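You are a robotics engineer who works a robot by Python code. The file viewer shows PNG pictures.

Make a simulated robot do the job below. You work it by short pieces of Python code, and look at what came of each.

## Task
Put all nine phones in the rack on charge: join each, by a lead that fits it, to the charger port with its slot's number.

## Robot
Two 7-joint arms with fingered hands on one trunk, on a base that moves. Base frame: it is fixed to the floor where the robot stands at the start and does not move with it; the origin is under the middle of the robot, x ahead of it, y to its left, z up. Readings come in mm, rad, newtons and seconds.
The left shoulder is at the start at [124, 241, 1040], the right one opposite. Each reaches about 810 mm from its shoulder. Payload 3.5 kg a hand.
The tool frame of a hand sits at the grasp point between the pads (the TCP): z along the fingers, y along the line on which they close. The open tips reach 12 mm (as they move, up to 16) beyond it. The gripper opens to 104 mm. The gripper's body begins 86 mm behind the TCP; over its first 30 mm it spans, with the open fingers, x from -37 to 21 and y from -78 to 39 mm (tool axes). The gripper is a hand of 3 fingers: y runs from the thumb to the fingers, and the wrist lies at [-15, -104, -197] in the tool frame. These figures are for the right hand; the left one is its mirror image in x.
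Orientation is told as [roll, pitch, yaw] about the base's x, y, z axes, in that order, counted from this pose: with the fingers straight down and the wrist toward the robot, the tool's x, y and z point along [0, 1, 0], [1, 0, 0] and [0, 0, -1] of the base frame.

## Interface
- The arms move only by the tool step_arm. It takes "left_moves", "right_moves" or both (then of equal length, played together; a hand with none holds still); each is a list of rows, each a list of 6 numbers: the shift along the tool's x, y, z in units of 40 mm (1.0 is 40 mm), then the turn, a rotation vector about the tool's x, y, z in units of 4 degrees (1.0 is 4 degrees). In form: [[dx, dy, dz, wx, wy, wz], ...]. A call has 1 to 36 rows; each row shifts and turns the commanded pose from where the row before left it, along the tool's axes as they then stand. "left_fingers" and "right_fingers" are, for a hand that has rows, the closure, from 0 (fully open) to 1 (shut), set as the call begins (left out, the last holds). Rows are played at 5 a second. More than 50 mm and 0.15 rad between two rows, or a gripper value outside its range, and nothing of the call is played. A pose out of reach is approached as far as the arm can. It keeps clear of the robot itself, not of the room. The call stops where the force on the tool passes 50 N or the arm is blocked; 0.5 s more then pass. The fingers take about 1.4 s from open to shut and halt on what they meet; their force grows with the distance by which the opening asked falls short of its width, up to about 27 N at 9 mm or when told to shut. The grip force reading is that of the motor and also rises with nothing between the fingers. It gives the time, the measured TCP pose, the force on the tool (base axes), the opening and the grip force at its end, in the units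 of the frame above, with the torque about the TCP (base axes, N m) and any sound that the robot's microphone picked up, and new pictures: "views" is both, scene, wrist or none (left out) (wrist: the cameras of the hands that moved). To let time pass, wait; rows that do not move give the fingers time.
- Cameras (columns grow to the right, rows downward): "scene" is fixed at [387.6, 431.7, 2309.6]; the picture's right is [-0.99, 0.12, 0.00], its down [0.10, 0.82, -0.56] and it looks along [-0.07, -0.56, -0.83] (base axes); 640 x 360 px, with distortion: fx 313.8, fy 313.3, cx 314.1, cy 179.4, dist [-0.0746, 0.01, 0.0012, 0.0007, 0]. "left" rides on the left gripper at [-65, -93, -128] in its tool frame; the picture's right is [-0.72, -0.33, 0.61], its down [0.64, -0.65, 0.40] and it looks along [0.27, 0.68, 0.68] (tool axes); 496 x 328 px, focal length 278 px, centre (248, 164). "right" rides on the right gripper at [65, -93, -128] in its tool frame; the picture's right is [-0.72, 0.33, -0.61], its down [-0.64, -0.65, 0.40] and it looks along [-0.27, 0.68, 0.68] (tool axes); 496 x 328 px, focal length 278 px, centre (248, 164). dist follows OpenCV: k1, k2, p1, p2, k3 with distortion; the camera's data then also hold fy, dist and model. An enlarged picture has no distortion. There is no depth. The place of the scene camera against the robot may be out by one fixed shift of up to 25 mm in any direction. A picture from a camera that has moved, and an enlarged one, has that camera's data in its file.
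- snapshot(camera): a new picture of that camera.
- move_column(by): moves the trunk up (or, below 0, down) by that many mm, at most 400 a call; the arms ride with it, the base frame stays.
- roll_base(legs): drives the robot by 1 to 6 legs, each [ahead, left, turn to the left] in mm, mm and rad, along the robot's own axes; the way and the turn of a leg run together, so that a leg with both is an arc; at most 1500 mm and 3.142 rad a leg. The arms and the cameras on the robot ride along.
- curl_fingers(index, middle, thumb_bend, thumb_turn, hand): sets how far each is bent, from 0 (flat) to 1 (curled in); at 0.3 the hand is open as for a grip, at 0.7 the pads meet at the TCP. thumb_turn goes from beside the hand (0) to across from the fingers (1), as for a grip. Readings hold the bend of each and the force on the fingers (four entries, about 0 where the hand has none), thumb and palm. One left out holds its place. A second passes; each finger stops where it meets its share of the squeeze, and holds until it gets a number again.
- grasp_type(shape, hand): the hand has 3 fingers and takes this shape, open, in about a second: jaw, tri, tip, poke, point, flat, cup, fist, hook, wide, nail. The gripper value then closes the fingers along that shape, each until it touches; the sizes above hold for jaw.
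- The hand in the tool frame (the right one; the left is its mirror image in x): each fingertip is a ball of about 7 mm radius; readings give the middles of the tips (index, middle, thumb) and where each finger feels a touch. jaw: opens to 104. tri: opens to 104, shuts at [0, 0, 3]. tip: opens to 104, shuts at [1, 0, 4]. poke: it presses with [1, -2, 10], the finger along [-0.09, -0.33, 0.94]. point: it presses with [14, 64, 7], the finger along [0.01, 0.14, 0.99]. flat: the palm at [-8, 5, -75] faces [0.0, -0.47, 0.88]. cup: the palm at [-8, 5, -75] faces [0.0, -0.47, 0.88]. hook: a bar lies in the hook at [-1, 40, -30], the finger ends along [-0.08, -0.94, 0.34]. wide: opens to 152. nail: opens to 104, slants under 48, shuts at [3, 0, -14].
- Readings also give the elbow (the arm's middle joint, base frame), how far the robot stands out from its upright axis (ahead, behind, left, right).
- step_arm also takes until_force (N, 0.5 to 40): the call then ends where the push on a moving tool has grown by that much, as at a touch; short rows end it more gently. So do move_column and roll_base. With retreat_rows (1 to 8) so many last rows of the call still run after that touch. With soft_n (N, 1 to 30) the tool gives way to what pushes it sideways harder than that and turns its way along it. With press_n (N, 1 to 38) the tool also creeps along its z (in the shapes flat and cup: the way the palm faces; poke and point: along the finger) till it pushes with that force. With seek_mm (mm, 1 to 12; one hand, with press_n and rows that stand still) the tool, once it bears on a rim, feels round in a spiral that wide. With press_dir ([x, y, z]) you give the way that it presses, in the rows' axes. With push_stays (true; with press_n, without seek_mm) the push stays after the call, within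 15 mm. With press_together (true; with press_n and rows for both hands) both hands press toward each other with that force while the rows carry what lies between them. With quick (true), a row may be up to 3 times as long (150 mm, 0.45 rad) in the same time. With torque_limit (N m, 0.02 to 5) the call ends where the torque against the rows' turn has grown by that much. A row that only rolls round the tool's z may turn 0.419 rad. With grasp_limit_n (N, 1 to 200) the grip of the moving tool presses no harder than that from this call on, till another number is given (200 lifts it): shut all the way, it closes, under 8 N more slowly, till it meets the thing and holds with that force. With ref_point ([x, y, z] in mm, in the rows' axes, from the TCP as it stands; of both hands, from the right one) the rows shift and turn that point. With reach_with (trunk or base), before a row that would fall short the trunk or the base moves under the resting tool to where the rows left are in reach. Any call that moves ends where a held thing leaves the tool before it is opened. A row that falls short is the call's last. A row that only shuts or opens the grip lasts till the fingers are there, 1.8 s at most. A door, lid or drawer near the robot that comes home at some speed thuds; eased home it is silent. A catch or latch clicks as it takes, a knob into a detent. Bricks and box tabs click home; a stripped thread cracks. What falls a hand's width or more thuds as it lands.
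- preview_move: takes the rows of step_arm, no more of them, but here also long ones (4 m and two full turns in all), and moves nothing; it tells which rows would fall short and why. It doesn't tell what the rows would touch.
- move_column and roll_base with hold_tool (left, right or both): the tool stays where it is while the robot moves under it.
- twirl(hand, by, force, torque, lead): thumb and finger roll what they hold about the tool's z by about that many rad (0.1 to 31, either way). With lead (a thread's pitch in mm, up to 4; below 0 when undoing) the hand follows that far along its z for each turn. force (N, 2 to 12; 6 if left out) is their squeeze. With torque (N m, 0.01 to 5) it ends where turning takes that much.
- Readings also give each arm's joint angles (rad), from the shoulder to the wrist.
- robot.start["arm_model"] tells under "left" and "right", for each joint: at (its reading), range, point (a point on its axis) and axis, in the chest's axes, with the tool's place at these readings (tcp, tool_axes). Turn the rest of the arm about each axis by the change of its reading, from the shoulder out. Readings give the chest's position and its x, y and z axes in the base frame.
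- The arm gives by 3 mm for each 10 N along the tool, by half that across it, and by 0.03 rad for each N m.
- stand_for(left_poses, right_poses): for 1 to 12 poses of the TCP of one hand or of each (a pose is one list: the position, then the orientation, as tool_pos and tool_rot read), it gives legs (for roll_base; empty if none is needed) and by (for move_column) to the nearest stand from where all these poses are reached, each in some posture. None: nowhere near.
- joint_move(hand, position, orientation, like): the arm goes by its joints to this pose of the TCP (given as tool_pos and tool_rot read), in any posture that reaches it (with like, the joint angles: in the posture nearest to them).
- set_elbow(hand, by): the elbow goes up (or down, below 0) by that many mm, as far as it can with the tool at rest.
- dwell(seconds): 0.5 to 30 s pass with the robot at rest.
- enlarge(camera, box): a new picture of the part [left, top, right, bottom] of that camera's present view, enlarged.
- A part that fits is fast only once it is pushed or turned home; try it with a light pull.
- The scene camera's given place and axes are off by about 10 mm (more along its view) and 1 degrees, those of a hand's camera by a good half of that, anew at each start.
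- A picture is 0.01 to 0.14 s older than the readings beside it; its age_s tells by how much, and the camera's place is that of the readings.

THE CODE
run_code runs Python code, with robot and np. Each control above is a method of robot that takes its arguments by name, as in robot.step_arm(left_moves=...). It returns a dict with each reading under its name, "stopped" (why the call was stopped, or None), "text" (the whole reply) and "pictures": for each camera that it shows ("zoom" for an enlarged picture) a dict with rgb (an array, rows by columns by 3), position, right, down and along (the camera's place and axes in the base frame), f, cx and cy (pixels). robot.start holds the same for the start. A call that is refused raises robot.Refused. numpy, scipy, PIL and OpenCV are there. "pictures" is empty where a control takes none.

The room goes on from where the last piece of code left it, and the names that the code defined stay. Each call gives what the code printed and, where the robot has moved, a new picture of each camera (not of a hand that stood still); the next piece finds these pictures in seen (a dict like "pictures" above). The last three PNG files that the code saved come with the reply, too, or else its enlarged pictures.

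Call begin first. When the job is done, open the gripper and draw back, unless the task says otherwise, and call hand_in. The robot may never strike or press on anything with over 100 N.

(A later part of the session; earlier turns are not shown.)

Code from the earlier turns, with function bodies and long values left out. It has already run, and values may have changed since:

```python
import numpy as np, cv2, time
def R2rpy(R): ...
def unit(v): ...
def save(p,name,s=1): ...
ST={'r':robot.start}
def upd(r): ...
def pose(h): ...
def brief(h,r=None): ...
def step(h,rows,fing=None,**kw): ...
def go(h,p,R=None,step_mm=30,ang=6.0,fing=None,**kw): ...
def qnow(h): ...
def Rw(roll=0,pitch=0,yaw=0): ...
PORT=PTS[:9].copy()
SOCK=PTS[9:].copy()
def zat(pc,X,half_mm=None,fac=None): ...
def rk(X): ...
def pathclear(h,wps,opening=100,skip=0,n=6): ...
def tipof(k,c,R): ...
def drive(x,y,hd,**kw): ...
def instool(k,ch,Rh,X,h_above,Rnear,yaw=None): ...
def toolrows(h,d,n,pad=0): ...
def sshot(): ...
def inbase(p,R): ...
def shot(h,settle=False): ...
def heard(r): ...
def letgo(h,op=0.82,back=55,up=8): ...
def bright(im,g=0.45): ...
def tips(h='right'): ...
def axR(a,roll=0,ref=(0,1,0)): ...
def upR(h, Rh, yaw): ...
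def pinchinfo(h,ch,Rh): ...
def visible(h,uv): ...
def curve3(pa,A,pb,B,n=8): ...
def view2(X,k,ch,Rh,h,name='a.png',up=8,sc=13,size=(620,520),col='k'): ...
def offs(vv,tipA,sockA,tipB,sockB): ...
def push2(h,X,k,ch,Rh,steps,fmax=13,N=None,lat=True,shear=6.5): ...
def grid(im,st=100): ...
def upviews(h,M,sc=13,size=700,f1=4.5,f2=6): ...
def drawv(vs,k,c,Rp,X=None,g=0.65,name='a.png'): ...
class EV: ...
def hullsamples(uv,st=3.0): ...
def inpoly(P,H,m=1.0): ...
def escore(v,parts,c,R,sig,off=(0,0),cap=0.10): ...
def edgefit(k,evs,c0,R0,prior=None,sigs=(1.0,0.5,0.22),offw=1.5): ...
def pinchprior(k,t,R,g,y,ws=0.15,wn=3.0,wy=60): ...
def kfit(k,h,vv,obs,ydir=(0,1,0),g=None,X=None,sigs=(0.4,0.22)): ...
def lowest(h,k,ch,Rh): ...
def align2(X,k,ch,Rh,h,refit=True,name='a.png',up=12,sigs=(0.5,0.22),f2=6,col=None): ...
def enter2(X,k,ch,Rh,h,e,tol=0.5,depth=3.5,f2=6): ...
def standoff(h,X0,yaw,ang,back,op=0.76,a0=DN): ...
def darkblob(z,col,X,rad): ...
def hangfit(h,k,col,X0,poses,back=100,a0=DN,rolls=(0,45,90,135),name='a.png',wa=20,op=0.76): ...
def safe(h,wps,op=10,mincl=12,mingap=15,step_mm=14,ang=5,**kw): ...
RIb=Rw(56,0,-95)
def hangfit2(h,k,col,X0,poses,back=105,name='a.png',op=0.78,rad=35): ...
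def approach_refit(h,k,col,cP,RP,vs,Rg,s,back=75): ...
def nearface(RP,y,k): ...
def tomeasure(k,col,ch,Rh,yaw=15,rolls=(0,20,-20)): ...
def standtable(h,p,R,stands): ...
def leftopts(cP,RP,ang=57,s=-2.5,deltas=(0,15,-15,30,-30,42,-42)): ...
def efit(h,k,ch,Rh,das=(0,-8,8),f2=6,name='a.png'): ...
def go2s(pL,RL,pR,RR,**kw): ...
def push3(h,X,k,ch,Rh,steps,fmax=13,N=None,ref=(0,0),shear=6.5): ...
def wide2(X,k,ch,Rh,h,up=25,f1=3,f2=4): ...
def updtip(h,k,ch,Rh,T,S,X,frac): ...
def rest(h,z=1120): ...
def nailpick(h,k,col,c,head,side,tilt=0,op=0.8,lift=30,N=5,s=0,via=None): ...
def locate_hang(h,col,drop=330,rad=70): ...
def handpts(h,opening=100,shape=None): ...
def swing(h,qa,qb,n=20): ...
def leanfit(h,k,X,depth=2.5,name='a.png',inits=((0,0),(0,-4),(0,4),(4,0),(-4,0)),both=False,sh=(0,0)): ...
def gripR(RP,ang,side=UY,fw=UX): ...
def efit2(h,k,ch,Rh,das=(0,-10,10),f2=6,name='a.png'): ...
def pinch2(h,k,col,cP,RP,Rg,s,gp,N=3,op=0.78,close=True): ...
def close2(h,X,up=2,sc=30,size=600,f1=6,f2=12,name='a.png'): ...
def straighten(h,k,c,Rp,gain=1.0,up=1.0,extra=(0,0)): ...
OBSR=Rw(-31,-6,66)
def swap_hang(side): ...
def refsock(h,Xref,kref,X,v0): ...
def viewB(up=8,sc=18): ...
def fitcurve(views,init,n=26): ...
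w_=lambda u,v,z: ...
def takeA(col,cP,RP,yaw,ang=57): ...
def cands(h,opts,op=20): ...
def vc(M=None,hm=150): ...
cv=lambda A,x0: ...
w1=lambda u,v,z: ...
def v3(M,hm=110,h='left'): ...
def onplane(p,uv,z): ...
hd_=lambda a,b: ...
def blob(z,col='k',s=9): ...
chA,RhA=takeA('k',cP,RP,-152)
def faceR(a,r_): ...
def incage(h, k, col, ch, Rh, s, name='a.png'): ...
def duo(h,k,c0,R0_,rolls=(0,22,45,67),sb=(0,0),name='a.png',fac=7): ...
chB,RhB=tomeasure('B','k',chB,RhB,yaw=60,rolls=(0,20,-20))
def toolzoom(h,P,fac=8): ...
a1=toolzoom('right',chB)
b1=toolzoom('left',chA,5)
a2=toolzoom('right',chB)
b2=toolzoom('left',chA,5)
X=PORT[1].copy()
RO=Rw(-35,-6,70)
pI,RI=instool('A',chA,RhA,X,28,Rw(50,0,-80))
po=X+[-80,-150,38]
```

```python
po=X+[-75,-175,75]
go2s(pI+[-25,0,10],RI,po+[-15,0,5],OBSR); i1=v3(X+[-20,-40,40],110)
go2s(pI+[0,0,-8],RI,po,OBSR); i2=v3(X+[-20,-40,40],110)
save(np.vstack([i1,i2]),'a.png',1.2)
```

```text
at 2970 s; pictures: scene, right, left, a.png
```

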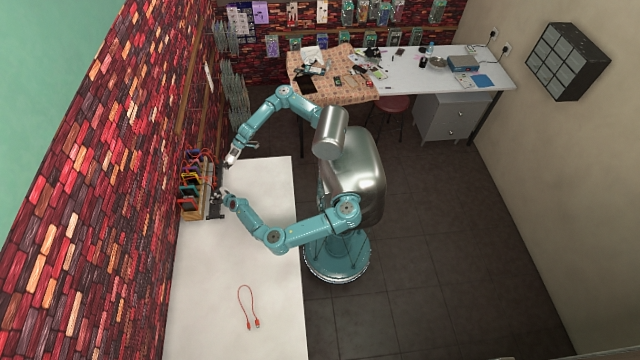

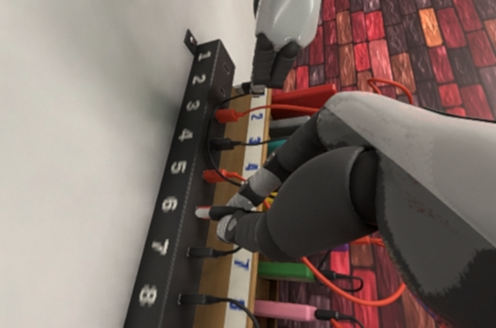

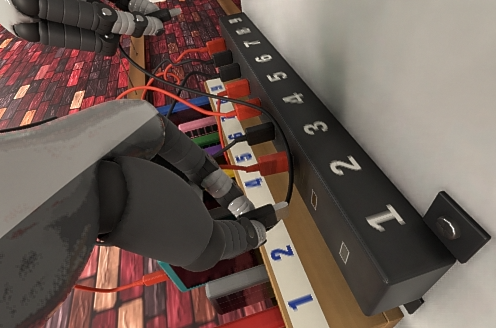

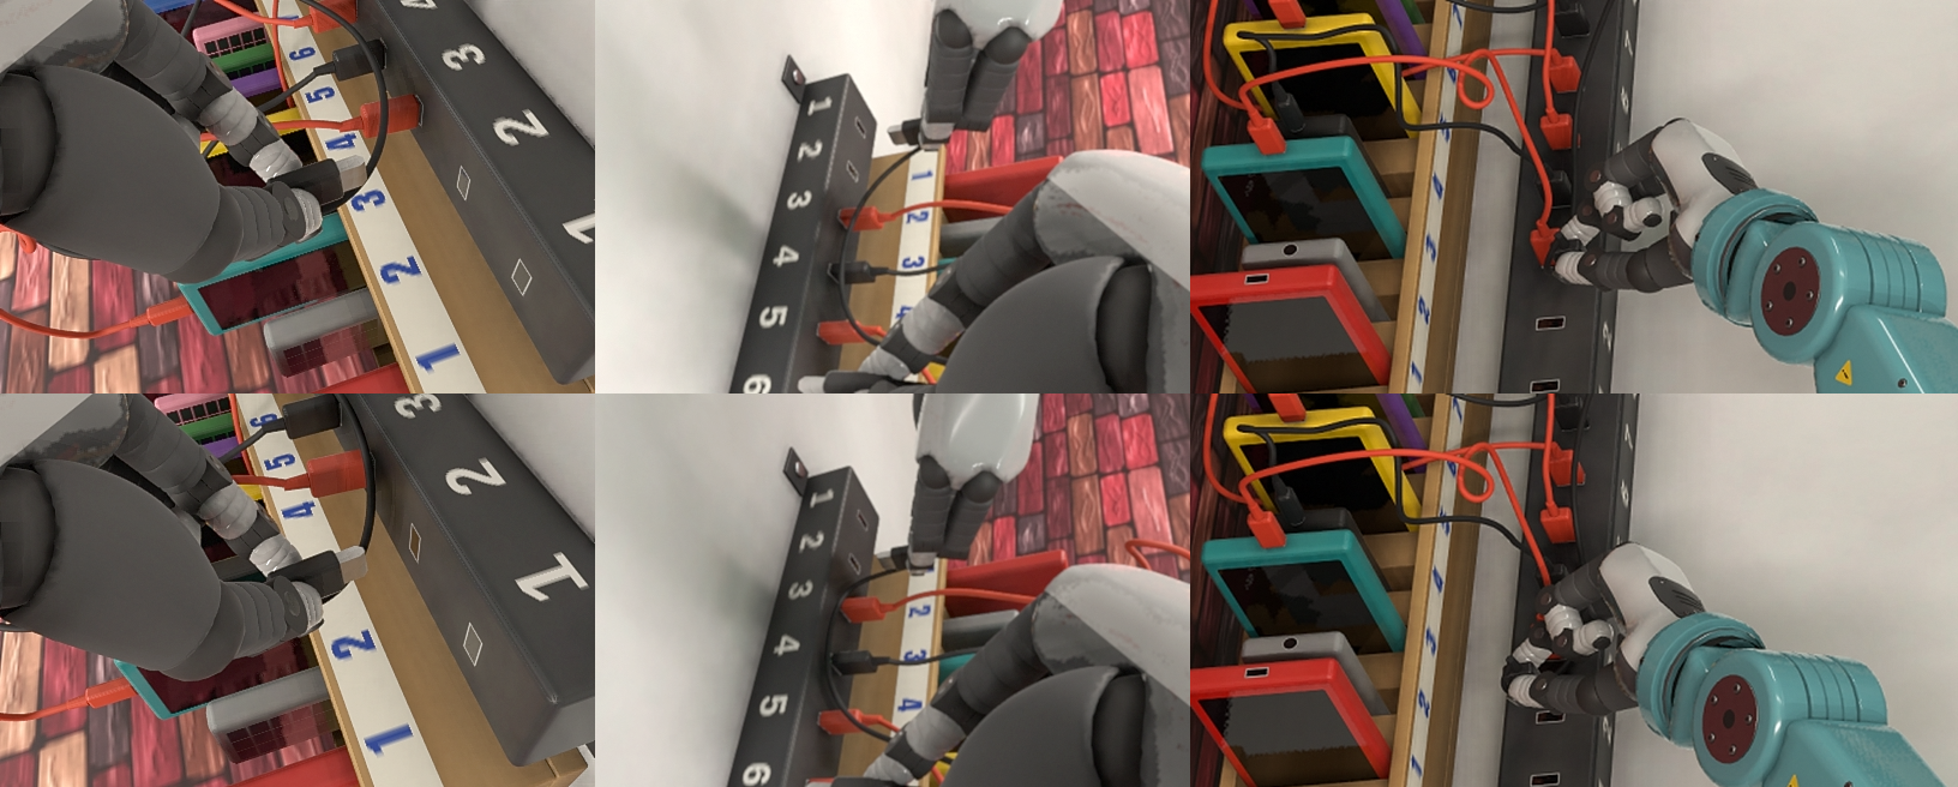

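```python
po=X+[-80,-195,105]; safe('right',[(po,OBSR)],op=10,step_mm=8,until_force=2)
e,chA2,RhA2,vv=align2(X,'A',chA,RhA,'left',f2=7); pinchinfo('left',chA2,RhA2); print(tips('left'))
```

```text
to socket [ -1.72   0.58 -17.33] readings [ -2.1  -0.8 -18.7] lean [3.9 0.6] yaw 0.8 score -67 [([0.52, 0.63], 0.89), ([0.55, 0.28], 0.97)] shift [-0.8  1.3  0.8]
pinch centre in plug frame [-4.8  0.5 -0.4] pinch line [ 0.07  0.02 -1.  ]
([[-1.3, 8.6, 4.1], [7.4, -3.4, -59.2], [0.5, -8.3, 3.2]], 4.1, [6.2, 0.0, 0.1, 0.0, 6.2, 0.0], [[-0.8, 5.5, 3.8], None, [-0.7, -2.8, 3.0]])
at 2972 s; pictures: scene, right, a.png
```

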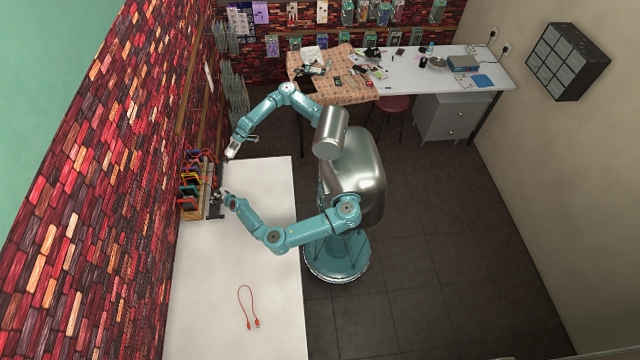

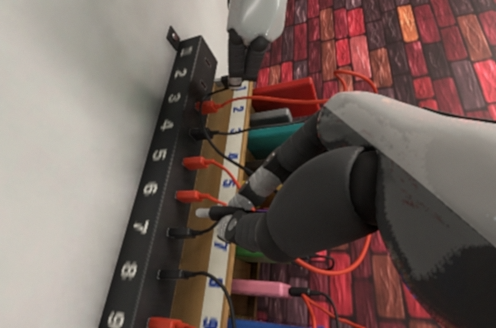

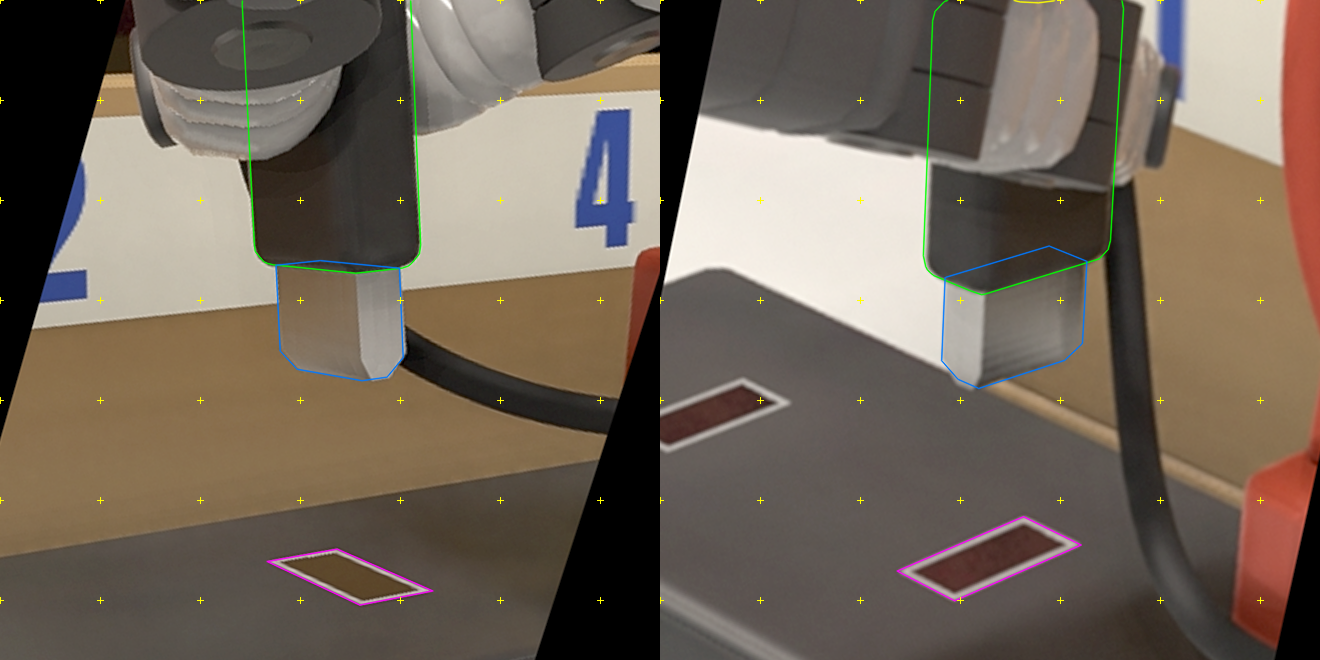

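```python
chA,RhA=chA2,RhA2
ok,chA,RhA=enter2(X,'A',chA,RhA,'left',e,f2=7); print(ok)
```

```text
to socket [ 0.02  1.2  -4.27] readings [ 1.4 -0.2 -4.4] lean [ 0.4 -0.1] yaw 0.2 score -62 [([0.28, 0.29], 0.83), ([0.94, -0.25], 0.96)] shift [0.  0.7 1.1]
to socket [-0.37 -0.28 -3.21] readings [-0.2 -0.5 -3. ] lean [ 0.9 -0.4] yaw -0.8 score -62 [([-0.22, 0.19], 0.84), ([0.39, 0.16], 0.9)] shift [0.1 0.2 0.4]
tip [-2.3 -0.1 -3.6] F [-1.1, -1.1, 3.0] ([[-1.3, 8.6, 4.1], [7.4, -3.4, -59.2], [0.9, -9.0, 2.5]], 3.0, [6.3, 0.1, 0.0, 0.0, 5.9, 0.1], [[-0.8, 4.5, 4.4], None, [-0.4, -3.2, 3.1]]) []
tip by readings [-1.46  0.23 -3.52] lean [ 0.9 -0.3]
True
at 2976 s; pictures: scene, left, a.png, b.png
```

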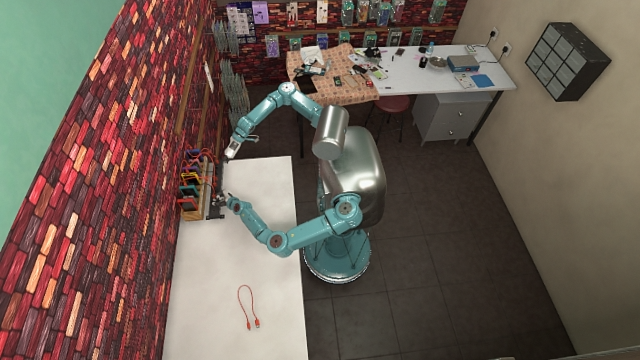

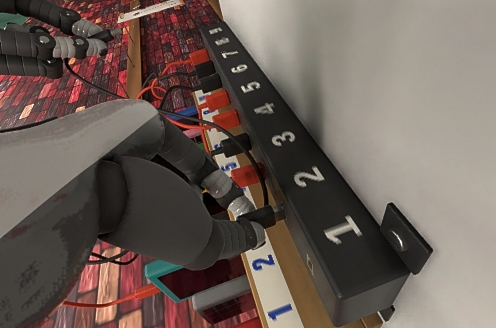

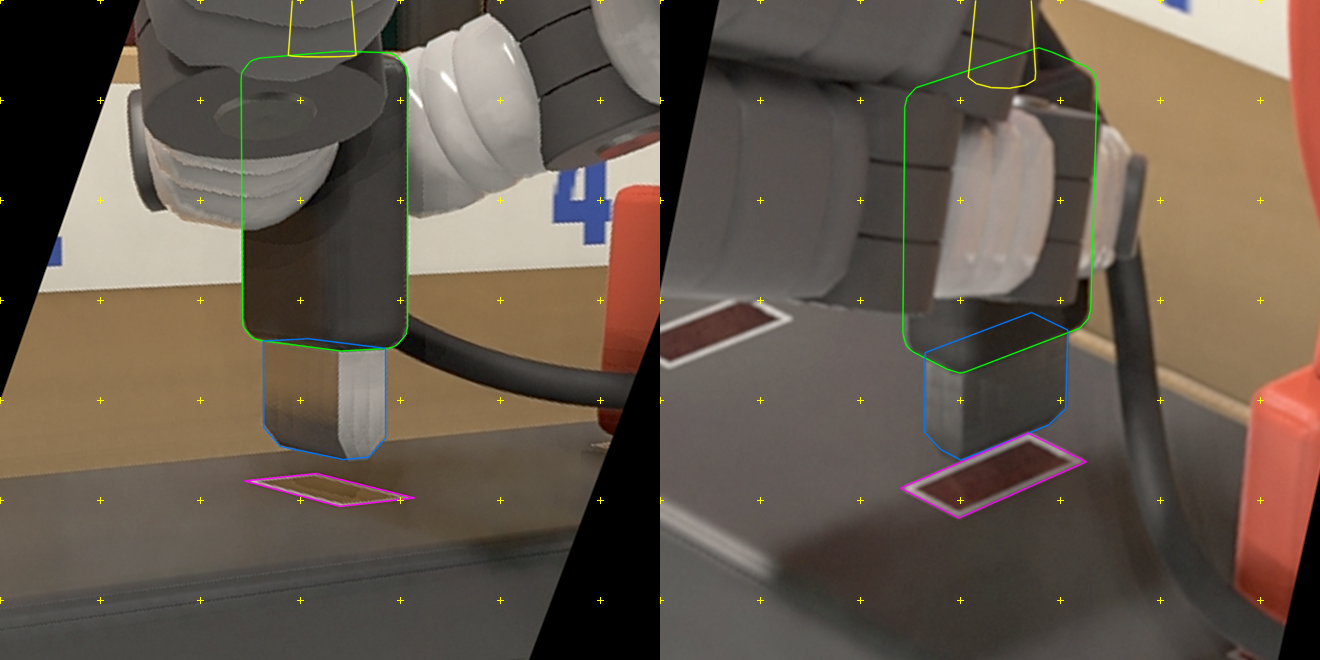

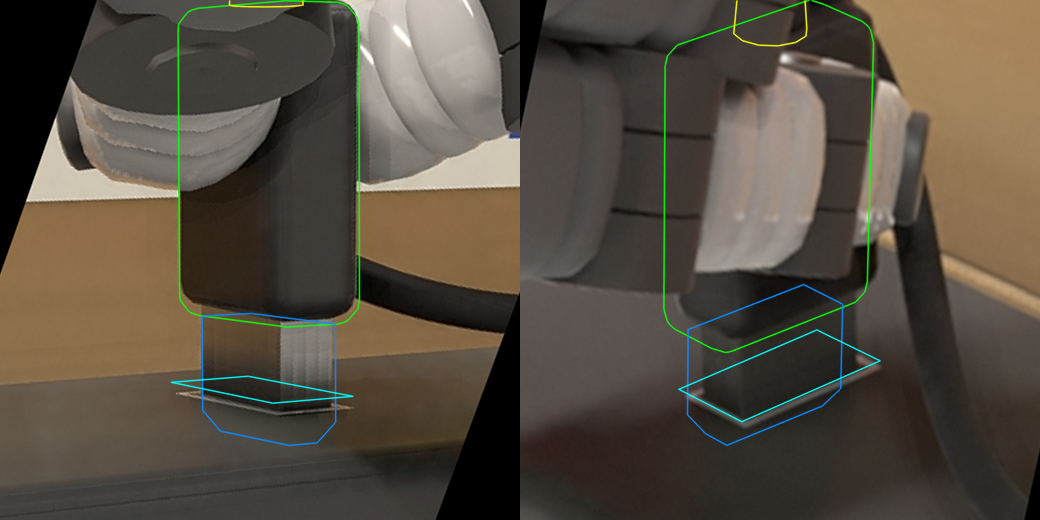

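```python
s=push3('left',X,'A',chA,RhA,[1.5,1.5,1.5,1.5],fmax=7.5,N=10,ref=(-1.0,0.5))
c,Rp,vv=leanfit('left','A',X,4.0,both=True)
```

```text
tip [-0.3  1.6 -4.1] F [-0.7  0.1  3.8] ff 10.2 0.0 9.8 [-1.3  8.6  4.1] [ 0.  -7.8  3. ] None []
tip [ 0.1 -0.  -4.5] F [-0.5 -0.5  5.5] ff 10.2 0.0 9.8 [-1.5  9.8  4. ] [ 1.  -7.3  3.1] None []
tip [-1.7 -0.7 -6.2] F [-1.3  0.3  5.7] ff 10.1 0.0 10.0 [-1.5  9.8  4. ] [ 1.  -7.3  3.1] None []
tip [-1.3 -0.5 -6.7] F [-0.1  0.2  6.9] ff 10.3 0.0 9.9 [-1.5  9.8  4. ] [ 1.  -7.3  3.1] None []
-36.0 tip [-0.1  0.  -3.3] lean [-2.1 -1.5] yaw -0.5 [ 0.4  0.5  0.1 -0.7]
-35.4 tip [-0.1 -0.1 -3.2] lean [-3.  -0.6] yaw -0.8 [ 0.3  0.5  0.  -0.6]
-32.0 tip [-0.2 -0.1 -4.2] lean [-1. -4.] yaw -0.1 [ 0.1 -0.1 -0.1  0.2]
at 2979 s; pictures: scene, a.png
```

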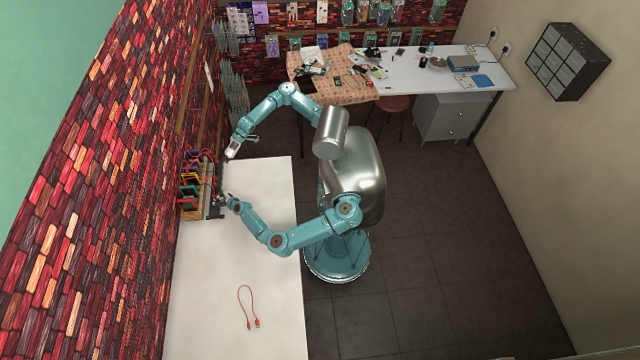

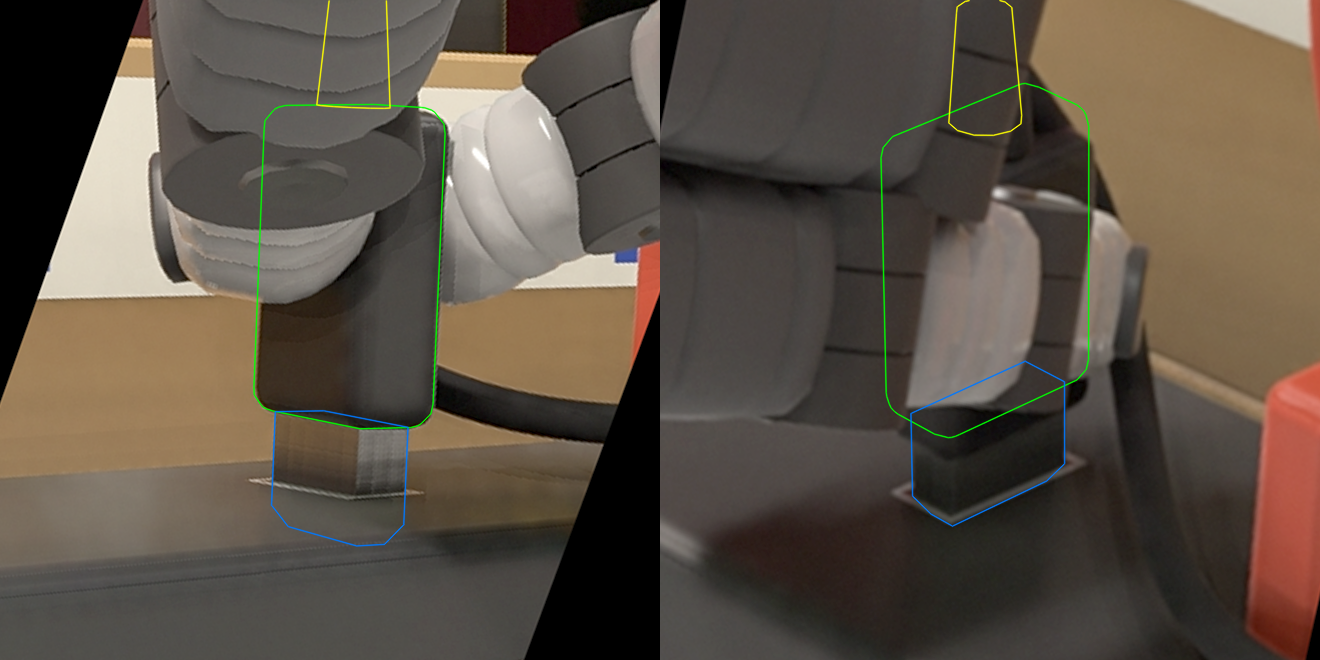

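```python
straighten('left','A',c,Rp,gain=1.0,up=0,extra=(1.0,-3.0))
s=bool(heard(ST['r']))
if not s:
  for i in range(5):
    r=step('left',toolrows('left',np.array([0,0.25,-1.4]),2,0),grasp_limit_n=11); t,R=pose('left')
    print(rk(t)-rk(X),r['left_wrist_force'],tips('left')[0],r['left_finger forces'],heard(r))
    s=bool(heard(r))
    if s or r['left_wrist_force'][2]>12: break
c,Rp,vv=leanfit('left','A',X,8.5 if s else 5.5,both=True)
```

```text
after turn [-1.3, -0.4, 6.9] [[-1.5, 9.8, 4.0], [7.4, -3.4, -59.2], [1.0, -7.3, 3.1]] []
[-7.52  2.66 21.7 ] [-0.5, -0.1, 8.8] [[-0.6, 9.7, 3.7], [7.4, -3.4, -59.2], [0.0, -8.6, 2.0]] [10.7, 0.0, 0.0, 0.1, 10.7, 0.0] []
[-5.83  2.9  21.9 ] [-1.2, 0.3, 10.7] [[-0.6, 9.7, 3.7], [7.4, -3.4, -59.2], [0.0, -8.6, 2.0]] [10.9, 0.0, 0.1, 0.1, 10.6, 0.0] []
[-5.3   1.41 17.8 ] [-0.1, 0.4, 6.8] [[-0.6, 9.7, 3.7], [7.4, -3.4, -59.2], [0.0, -8.6, 2.0]] [10.6, 0.0, 0.0, 0.0, 10.8, 0.1] ['heard: snap']
-28.9 tip [ 0.4  1.1 -8.8] lean [-2.  -3.9] yaw -0.8 [-0.1 -0.  -0.   0.1]
-28.9 tip [ 0.5  1.1 -8.8] lean [-2.  -3.4] yaw -0.8 [-0.  -0.  -0.   0.2]
-28.2 tip [ 0.4  1.5 -8.9] lean [-2.  -5.8] yaw -1.0 [-0.1 -0.1 -0.1  0.1]
at 2982 s; pictures: scene, left, a.png
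```

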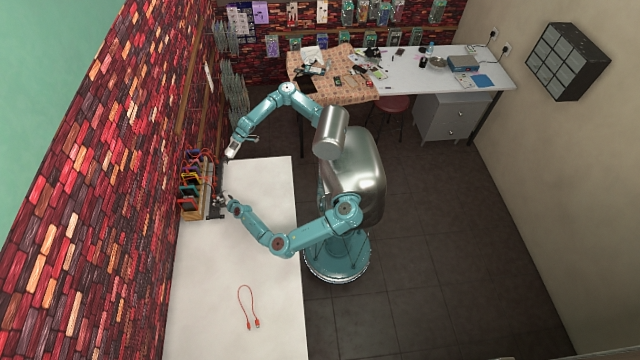

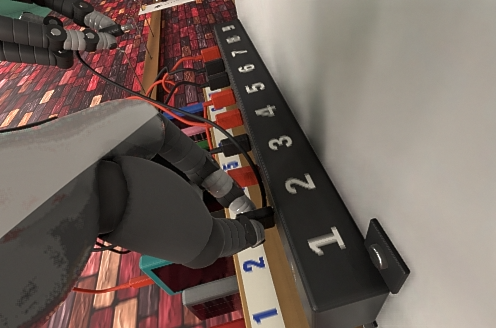

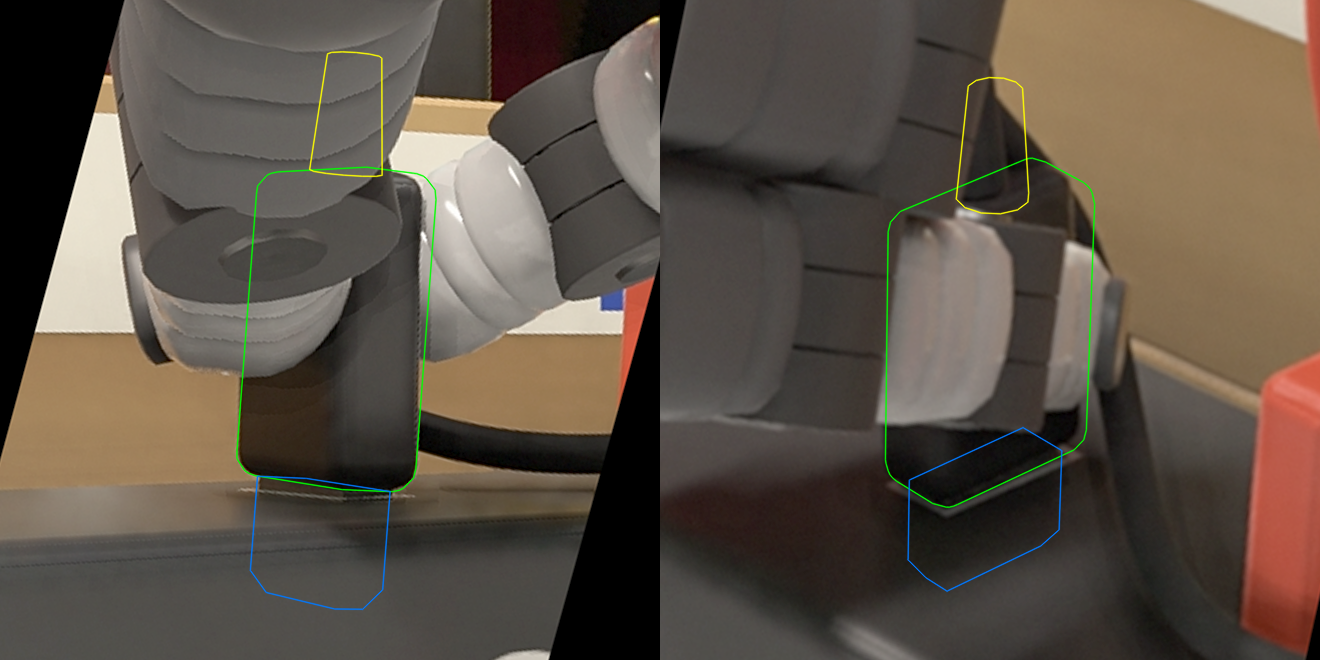

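```python
letgo('left',op=0.85); t,R=pose('left'); safe('left',[(np.array([640,-300,1020.]),Rw(55,-3,-85))],op=20,step_mm=18)
safe('right',[(np.array([670,-540,1070.]),OBSR),(np.array([665,-450,1110.]),OBSR)],op=10,step_mm=12,until_force=2.5); print(tips('right'),qnow('right'))
M=X+[-20,-10,90]; zl=zat(shot('left'),M,half_mm=150); zs=zat(sshot(),M,half_mm=150); save(np.hstack([bright(zl['rgb'],0.8),zs['rgb'][:328]]),'a.png',1.4)
```

```text
unload [0.4, -1.5, 3.1]
unload [0.6, 1.9, -1.7]
left t 2989.7 pos [ 727.4 -428.3  955.9] rpy [ 59.8  -7.1 -92.2] F [ 0.1  0.7 -0.3] w 16.5 gf 0.0 stop None
([[1.1, 7.7, 5.0], [-9.0, -1.9, -56.2], [0.1, -7.6, 2.6]], 0.0, [6.7, 0.1, 0.1, 0.0, 6.6, 0.1], [[1.1, 5.9, 4.4], None, [-0.2, -3.6, 4.3]]) [ 1.98  0.63 -1.62  1.91  1.14 -0.94  0.19]
at 3001 s; pictures: scene, right, left, a.png
```

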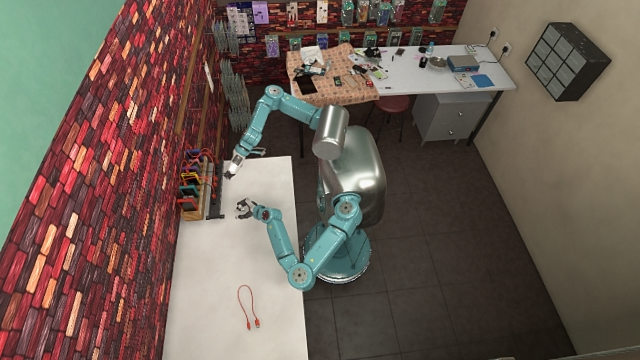

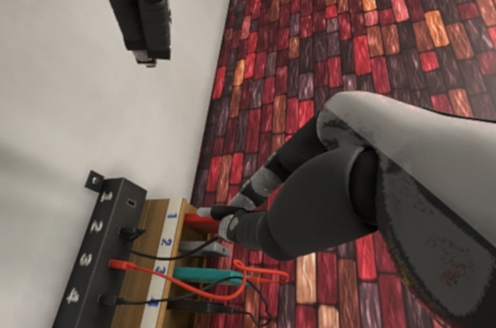

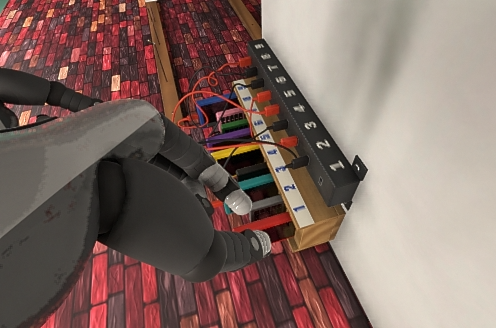

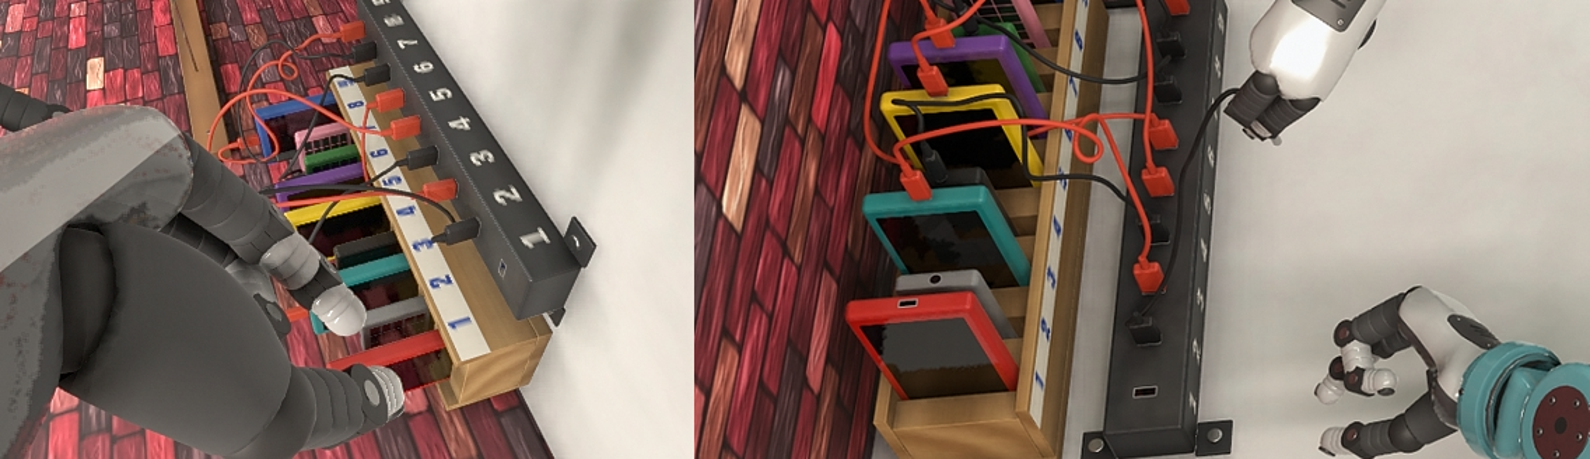

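```python
zl=zat(shot('left'),X+[0,-10,25],half_mm=45); zr=zat(shot('right'),X+[0,-10,25],half_mm=45); save(np.hstack([bright(zl['rgb'],0.55),bright(zr['rgb'],0.55)]),'a.png',1.4)
rest('left'); X=SOCK[1].copy(); print(X)
drive(100,X[1]+150,0.36,hold_tool='right'); r=upd(robot.move_column(by=60,hold_tool='right')); COL=340; brief('right'); brief('left'); print(qnow('right'),tips('right'))
```

```text
[ 885.69 -438.6   988.24]
base [99.1, -288.4, 0.353] None
right t 3010.8 pos [ 664.8 -454.2 1108. ] rpy [-31.3  -6.1  65.9] F [ 0.2 -0.1 -0.3] w 0.0 gf 4.9 stop None
left t 3010.8 pos [ 471.    62.3 1179.6] rpy [ 40.1  -0.3 -50. ] F [-0.7 -0.7 -0.2] w 16.5 gf 0.2 stop None
[ 1.79  1.52 -1.65  2.25  1.09 -0.83 -0.03] ([[1.1, 7.7, 5.0], [-9.0, -1.9, -56.2], [0.1, -7.6, 2.6]], 0.0, [6.1, 0.1, 0.0, 0.1, 6.1, 0.0], [[1.6, 5.6, 4.4], None, [0.6, -2.6, 3.8]])
at 3011 s; pictures: scene, left, a.png
```

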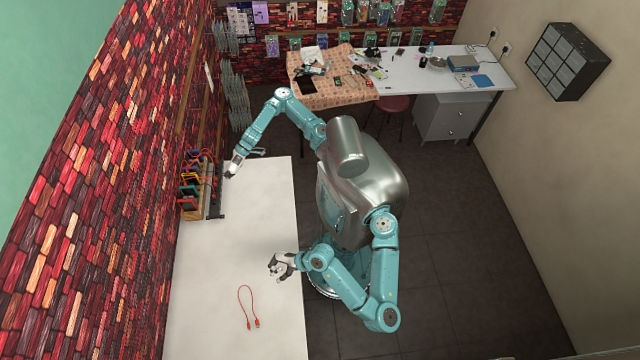

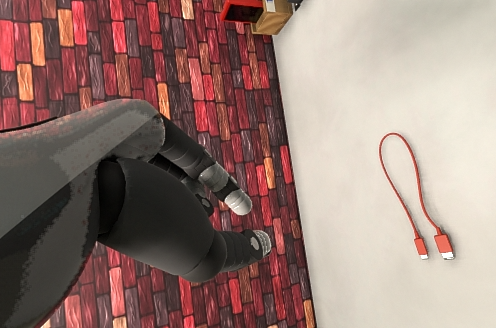

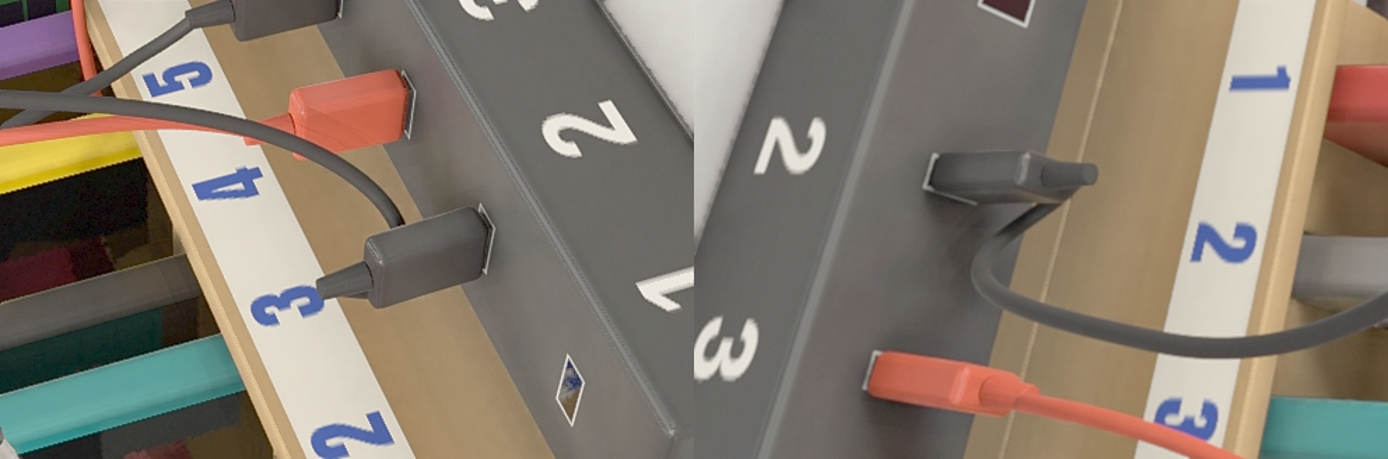

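```python
R55=upR('right',RhB,55); print(np.degrees(R2rpy(R55)),np.degrees(R2rpy(upR('right',RhB,3))))
cands('left',[(X+[-190,60,95],Rw(69,-8,-87)),(X+[-250,150,70],Rw(69,-8,-87))])
safe('left',[(X+[-290,200,90],Rw(60,-5,-80))],op=20,step_mm=22)
try: safe('right',[(np.array([715,-425,1145.]),R55)],op=10,step_mm=8,until_force=1.8)
except RuntimeError as e_: print(e_)
brief('right'); print(tips('right'),qnow('right'))
def vl(M,hm=150):
    zl=zat(shot('left'),M,half_mm=hm); zs=zat(sshot(),M,half_mm=hm); zr=zat(shot('right'),M,half_mm=hm); return np.hstack([bright(zl['rgb'],0.7),bright(zr['rgb'],0.7),zs['rgb'][:328]])
save(vl(PORT[1]+[0,0,100]),'a.png',1.2)
```

```text
[-33.8   -4.61  55.  ] [-33.8   -4.61   3.  ]
[ 695.69 -378.6  1083.24] [ 69.  -8. -87.] 0.0 154 [ 1.21 -0.25 -1.37  1.2   0.19 -0.48 -0.35] 0.15
[ 635.69 -288.6  1058.24] [ 69.  -8. -87.] 0.0 143 [ 1.05  0.11 -1.32  1.68  0.16 -0.58 -0.42] 0.51
right t 3017.5 pos [ 713.2 -425.6 1144.6] rpy [-33.9  -4.8  54.9] F [-0.3 -0.1 -0.7] w 0.0 gf 5.0 stop None
([[1.1, 7.7, 5.0], [-9.0, -1.9, -56.2], [0.1, -7.6, 2.6]], 0.0, [5.9, 0.1, 0.0, 0.0, 5.9, 0.0], [[1.0, 6.4, 4.1], None, [0.0, -3.1, 3.9]]) [ 1.84  1.25 -1.58  2.1   0.97 -1.1   0.22]
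at 3018 s; pictures: scene, right, left, a.png
```

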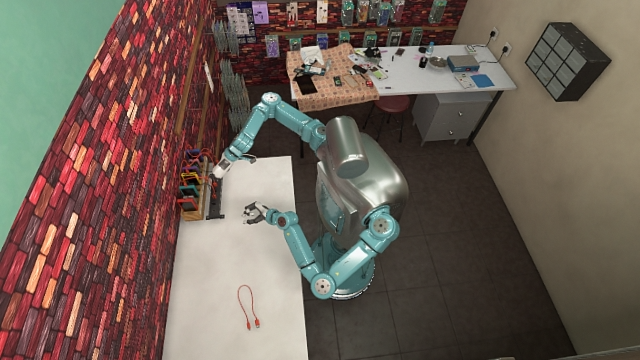

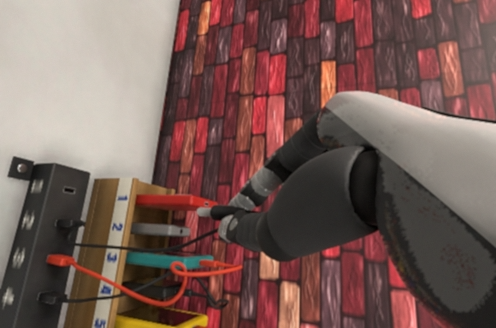

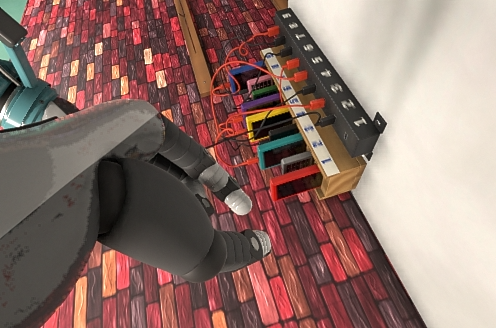

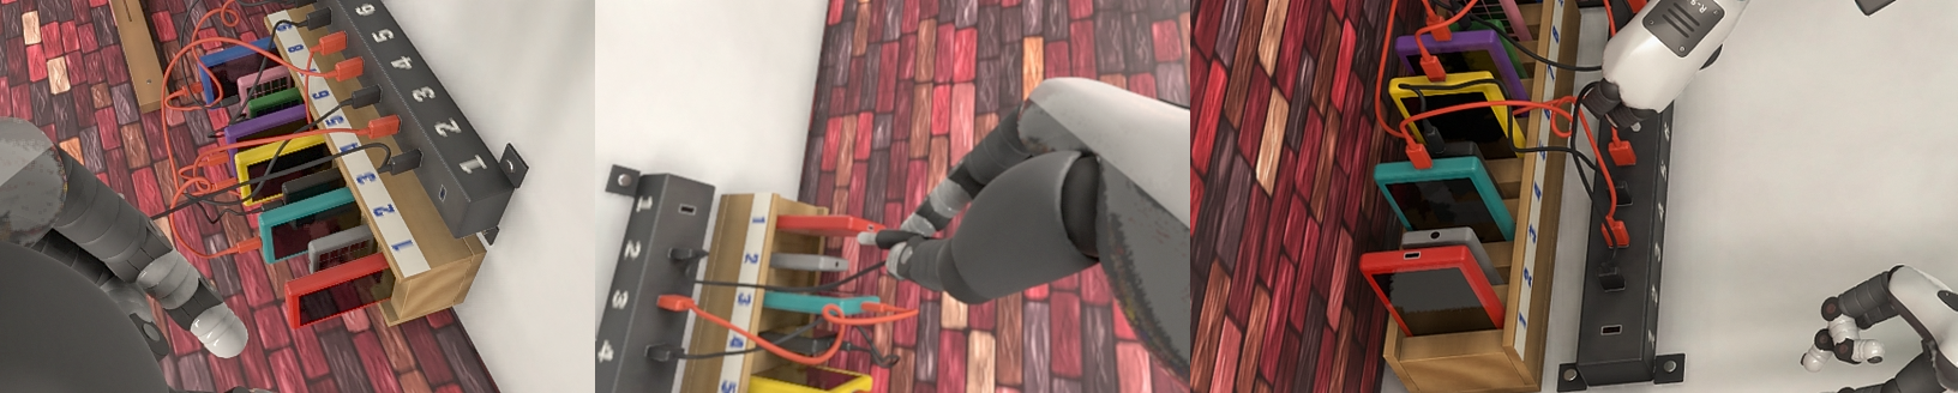

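```python
R30,R12,R3=[upR('right',RhB,y) for y in (30,12,3)]; at=lambda R,P:np.array(P,float)-R@tipof('B',chB,RhB)
wps=[(at(R30,X+[-105,35,115]),R30),(at(R12,X+[-40,18,85]),R12),(at(R3,X+[0,0,55]),R3)]
print(pathclear('right',wps+[(at(R3,X+[0,0,-8]),R3)],10))
ims=[]
for p,R in wps:
    safe('right',[(p,R)],op=10,step_mm=9,ang=4,until_force=2.5); ims.append(vl(X+[-50,0,50],120))
print(qnow('right'),tips('right')); save(np.vstack(ims),'a.png',1.0)
```

```text
(np.float64(0.0013893765109330653), np.float64(7.999685405639752), array([ 1.56,  0.47, -1.68,  0.82,  0.68, -1.2 ,  0.73]))
[ 1.65  0.5  -1.64  0.88  0.7  -1.3   0.67] ([[1.1, 7.7, 5.0], [-9.0, -1.9, -56.2], [0.3, -8.2, 3.1]], 0.0, [5.8, 0.0, 0.0, 0.1, 5.9, 0.0], [[0.7, 5.7, 4.2], None, [0.0, -4.0, 4.0]])
at 3027 s; pictures: scene, right, a.png
```

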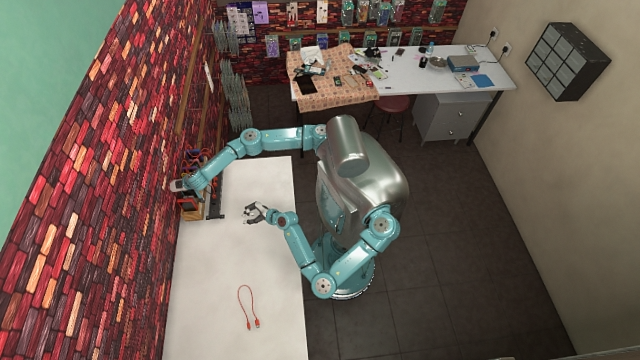

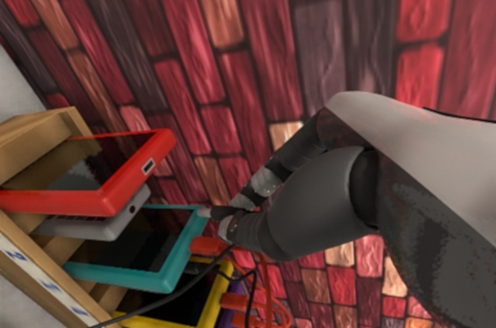

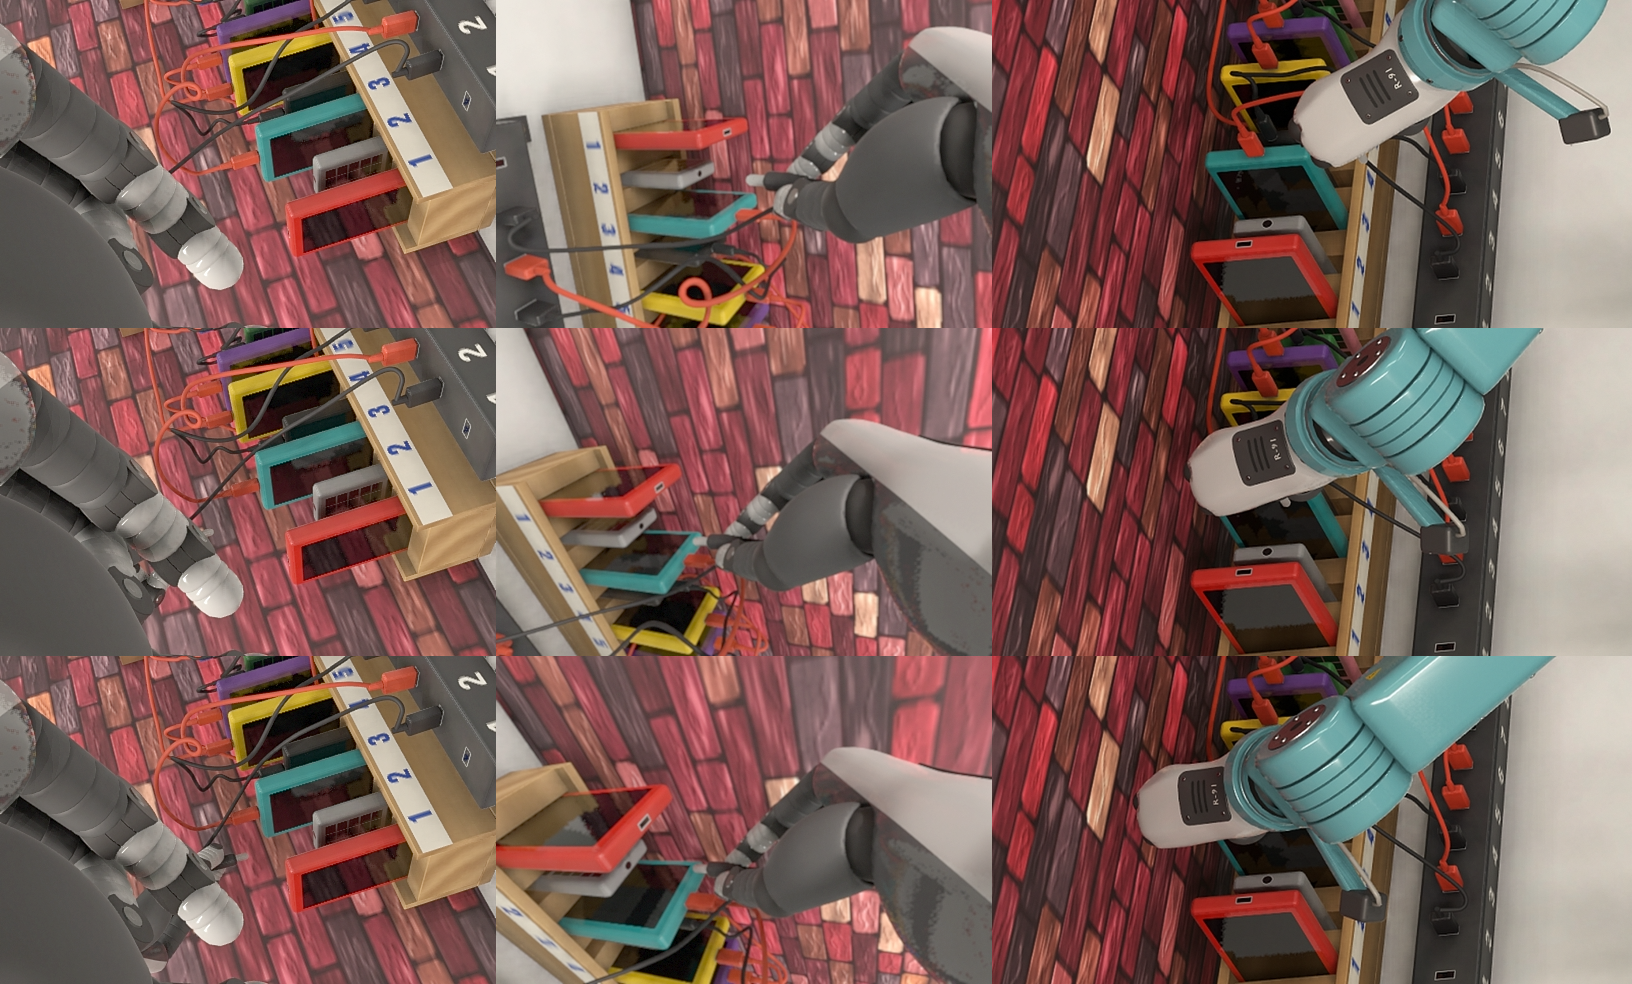

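```python
safe('left',[(X+[-190,60,95],Rw(69,-8,-87))],op=20,step_mm=18); print(qnow('left'))
r=go('right',at(R3,X+[0,0,16]),R3,6,until_force=2.5); brief('right')
vv=viewB(up=12,sc=14)
```

```text
[ 1.31 -0.24 -1.5   1.18  0.14 -0.45 -0.14]
right t 3031.8 pos [ 884.3 -442.2 1031.4] rpy [-33.9  -4.5   3. ] F [-0.5 -0.5  0.9] w 0.0 gf 5.3 stop None
tip by readings [-0.58 -2.59 14.85] lean [0.2 0.1]
at 3032 s; pictures: scene, right, left, a.png
```

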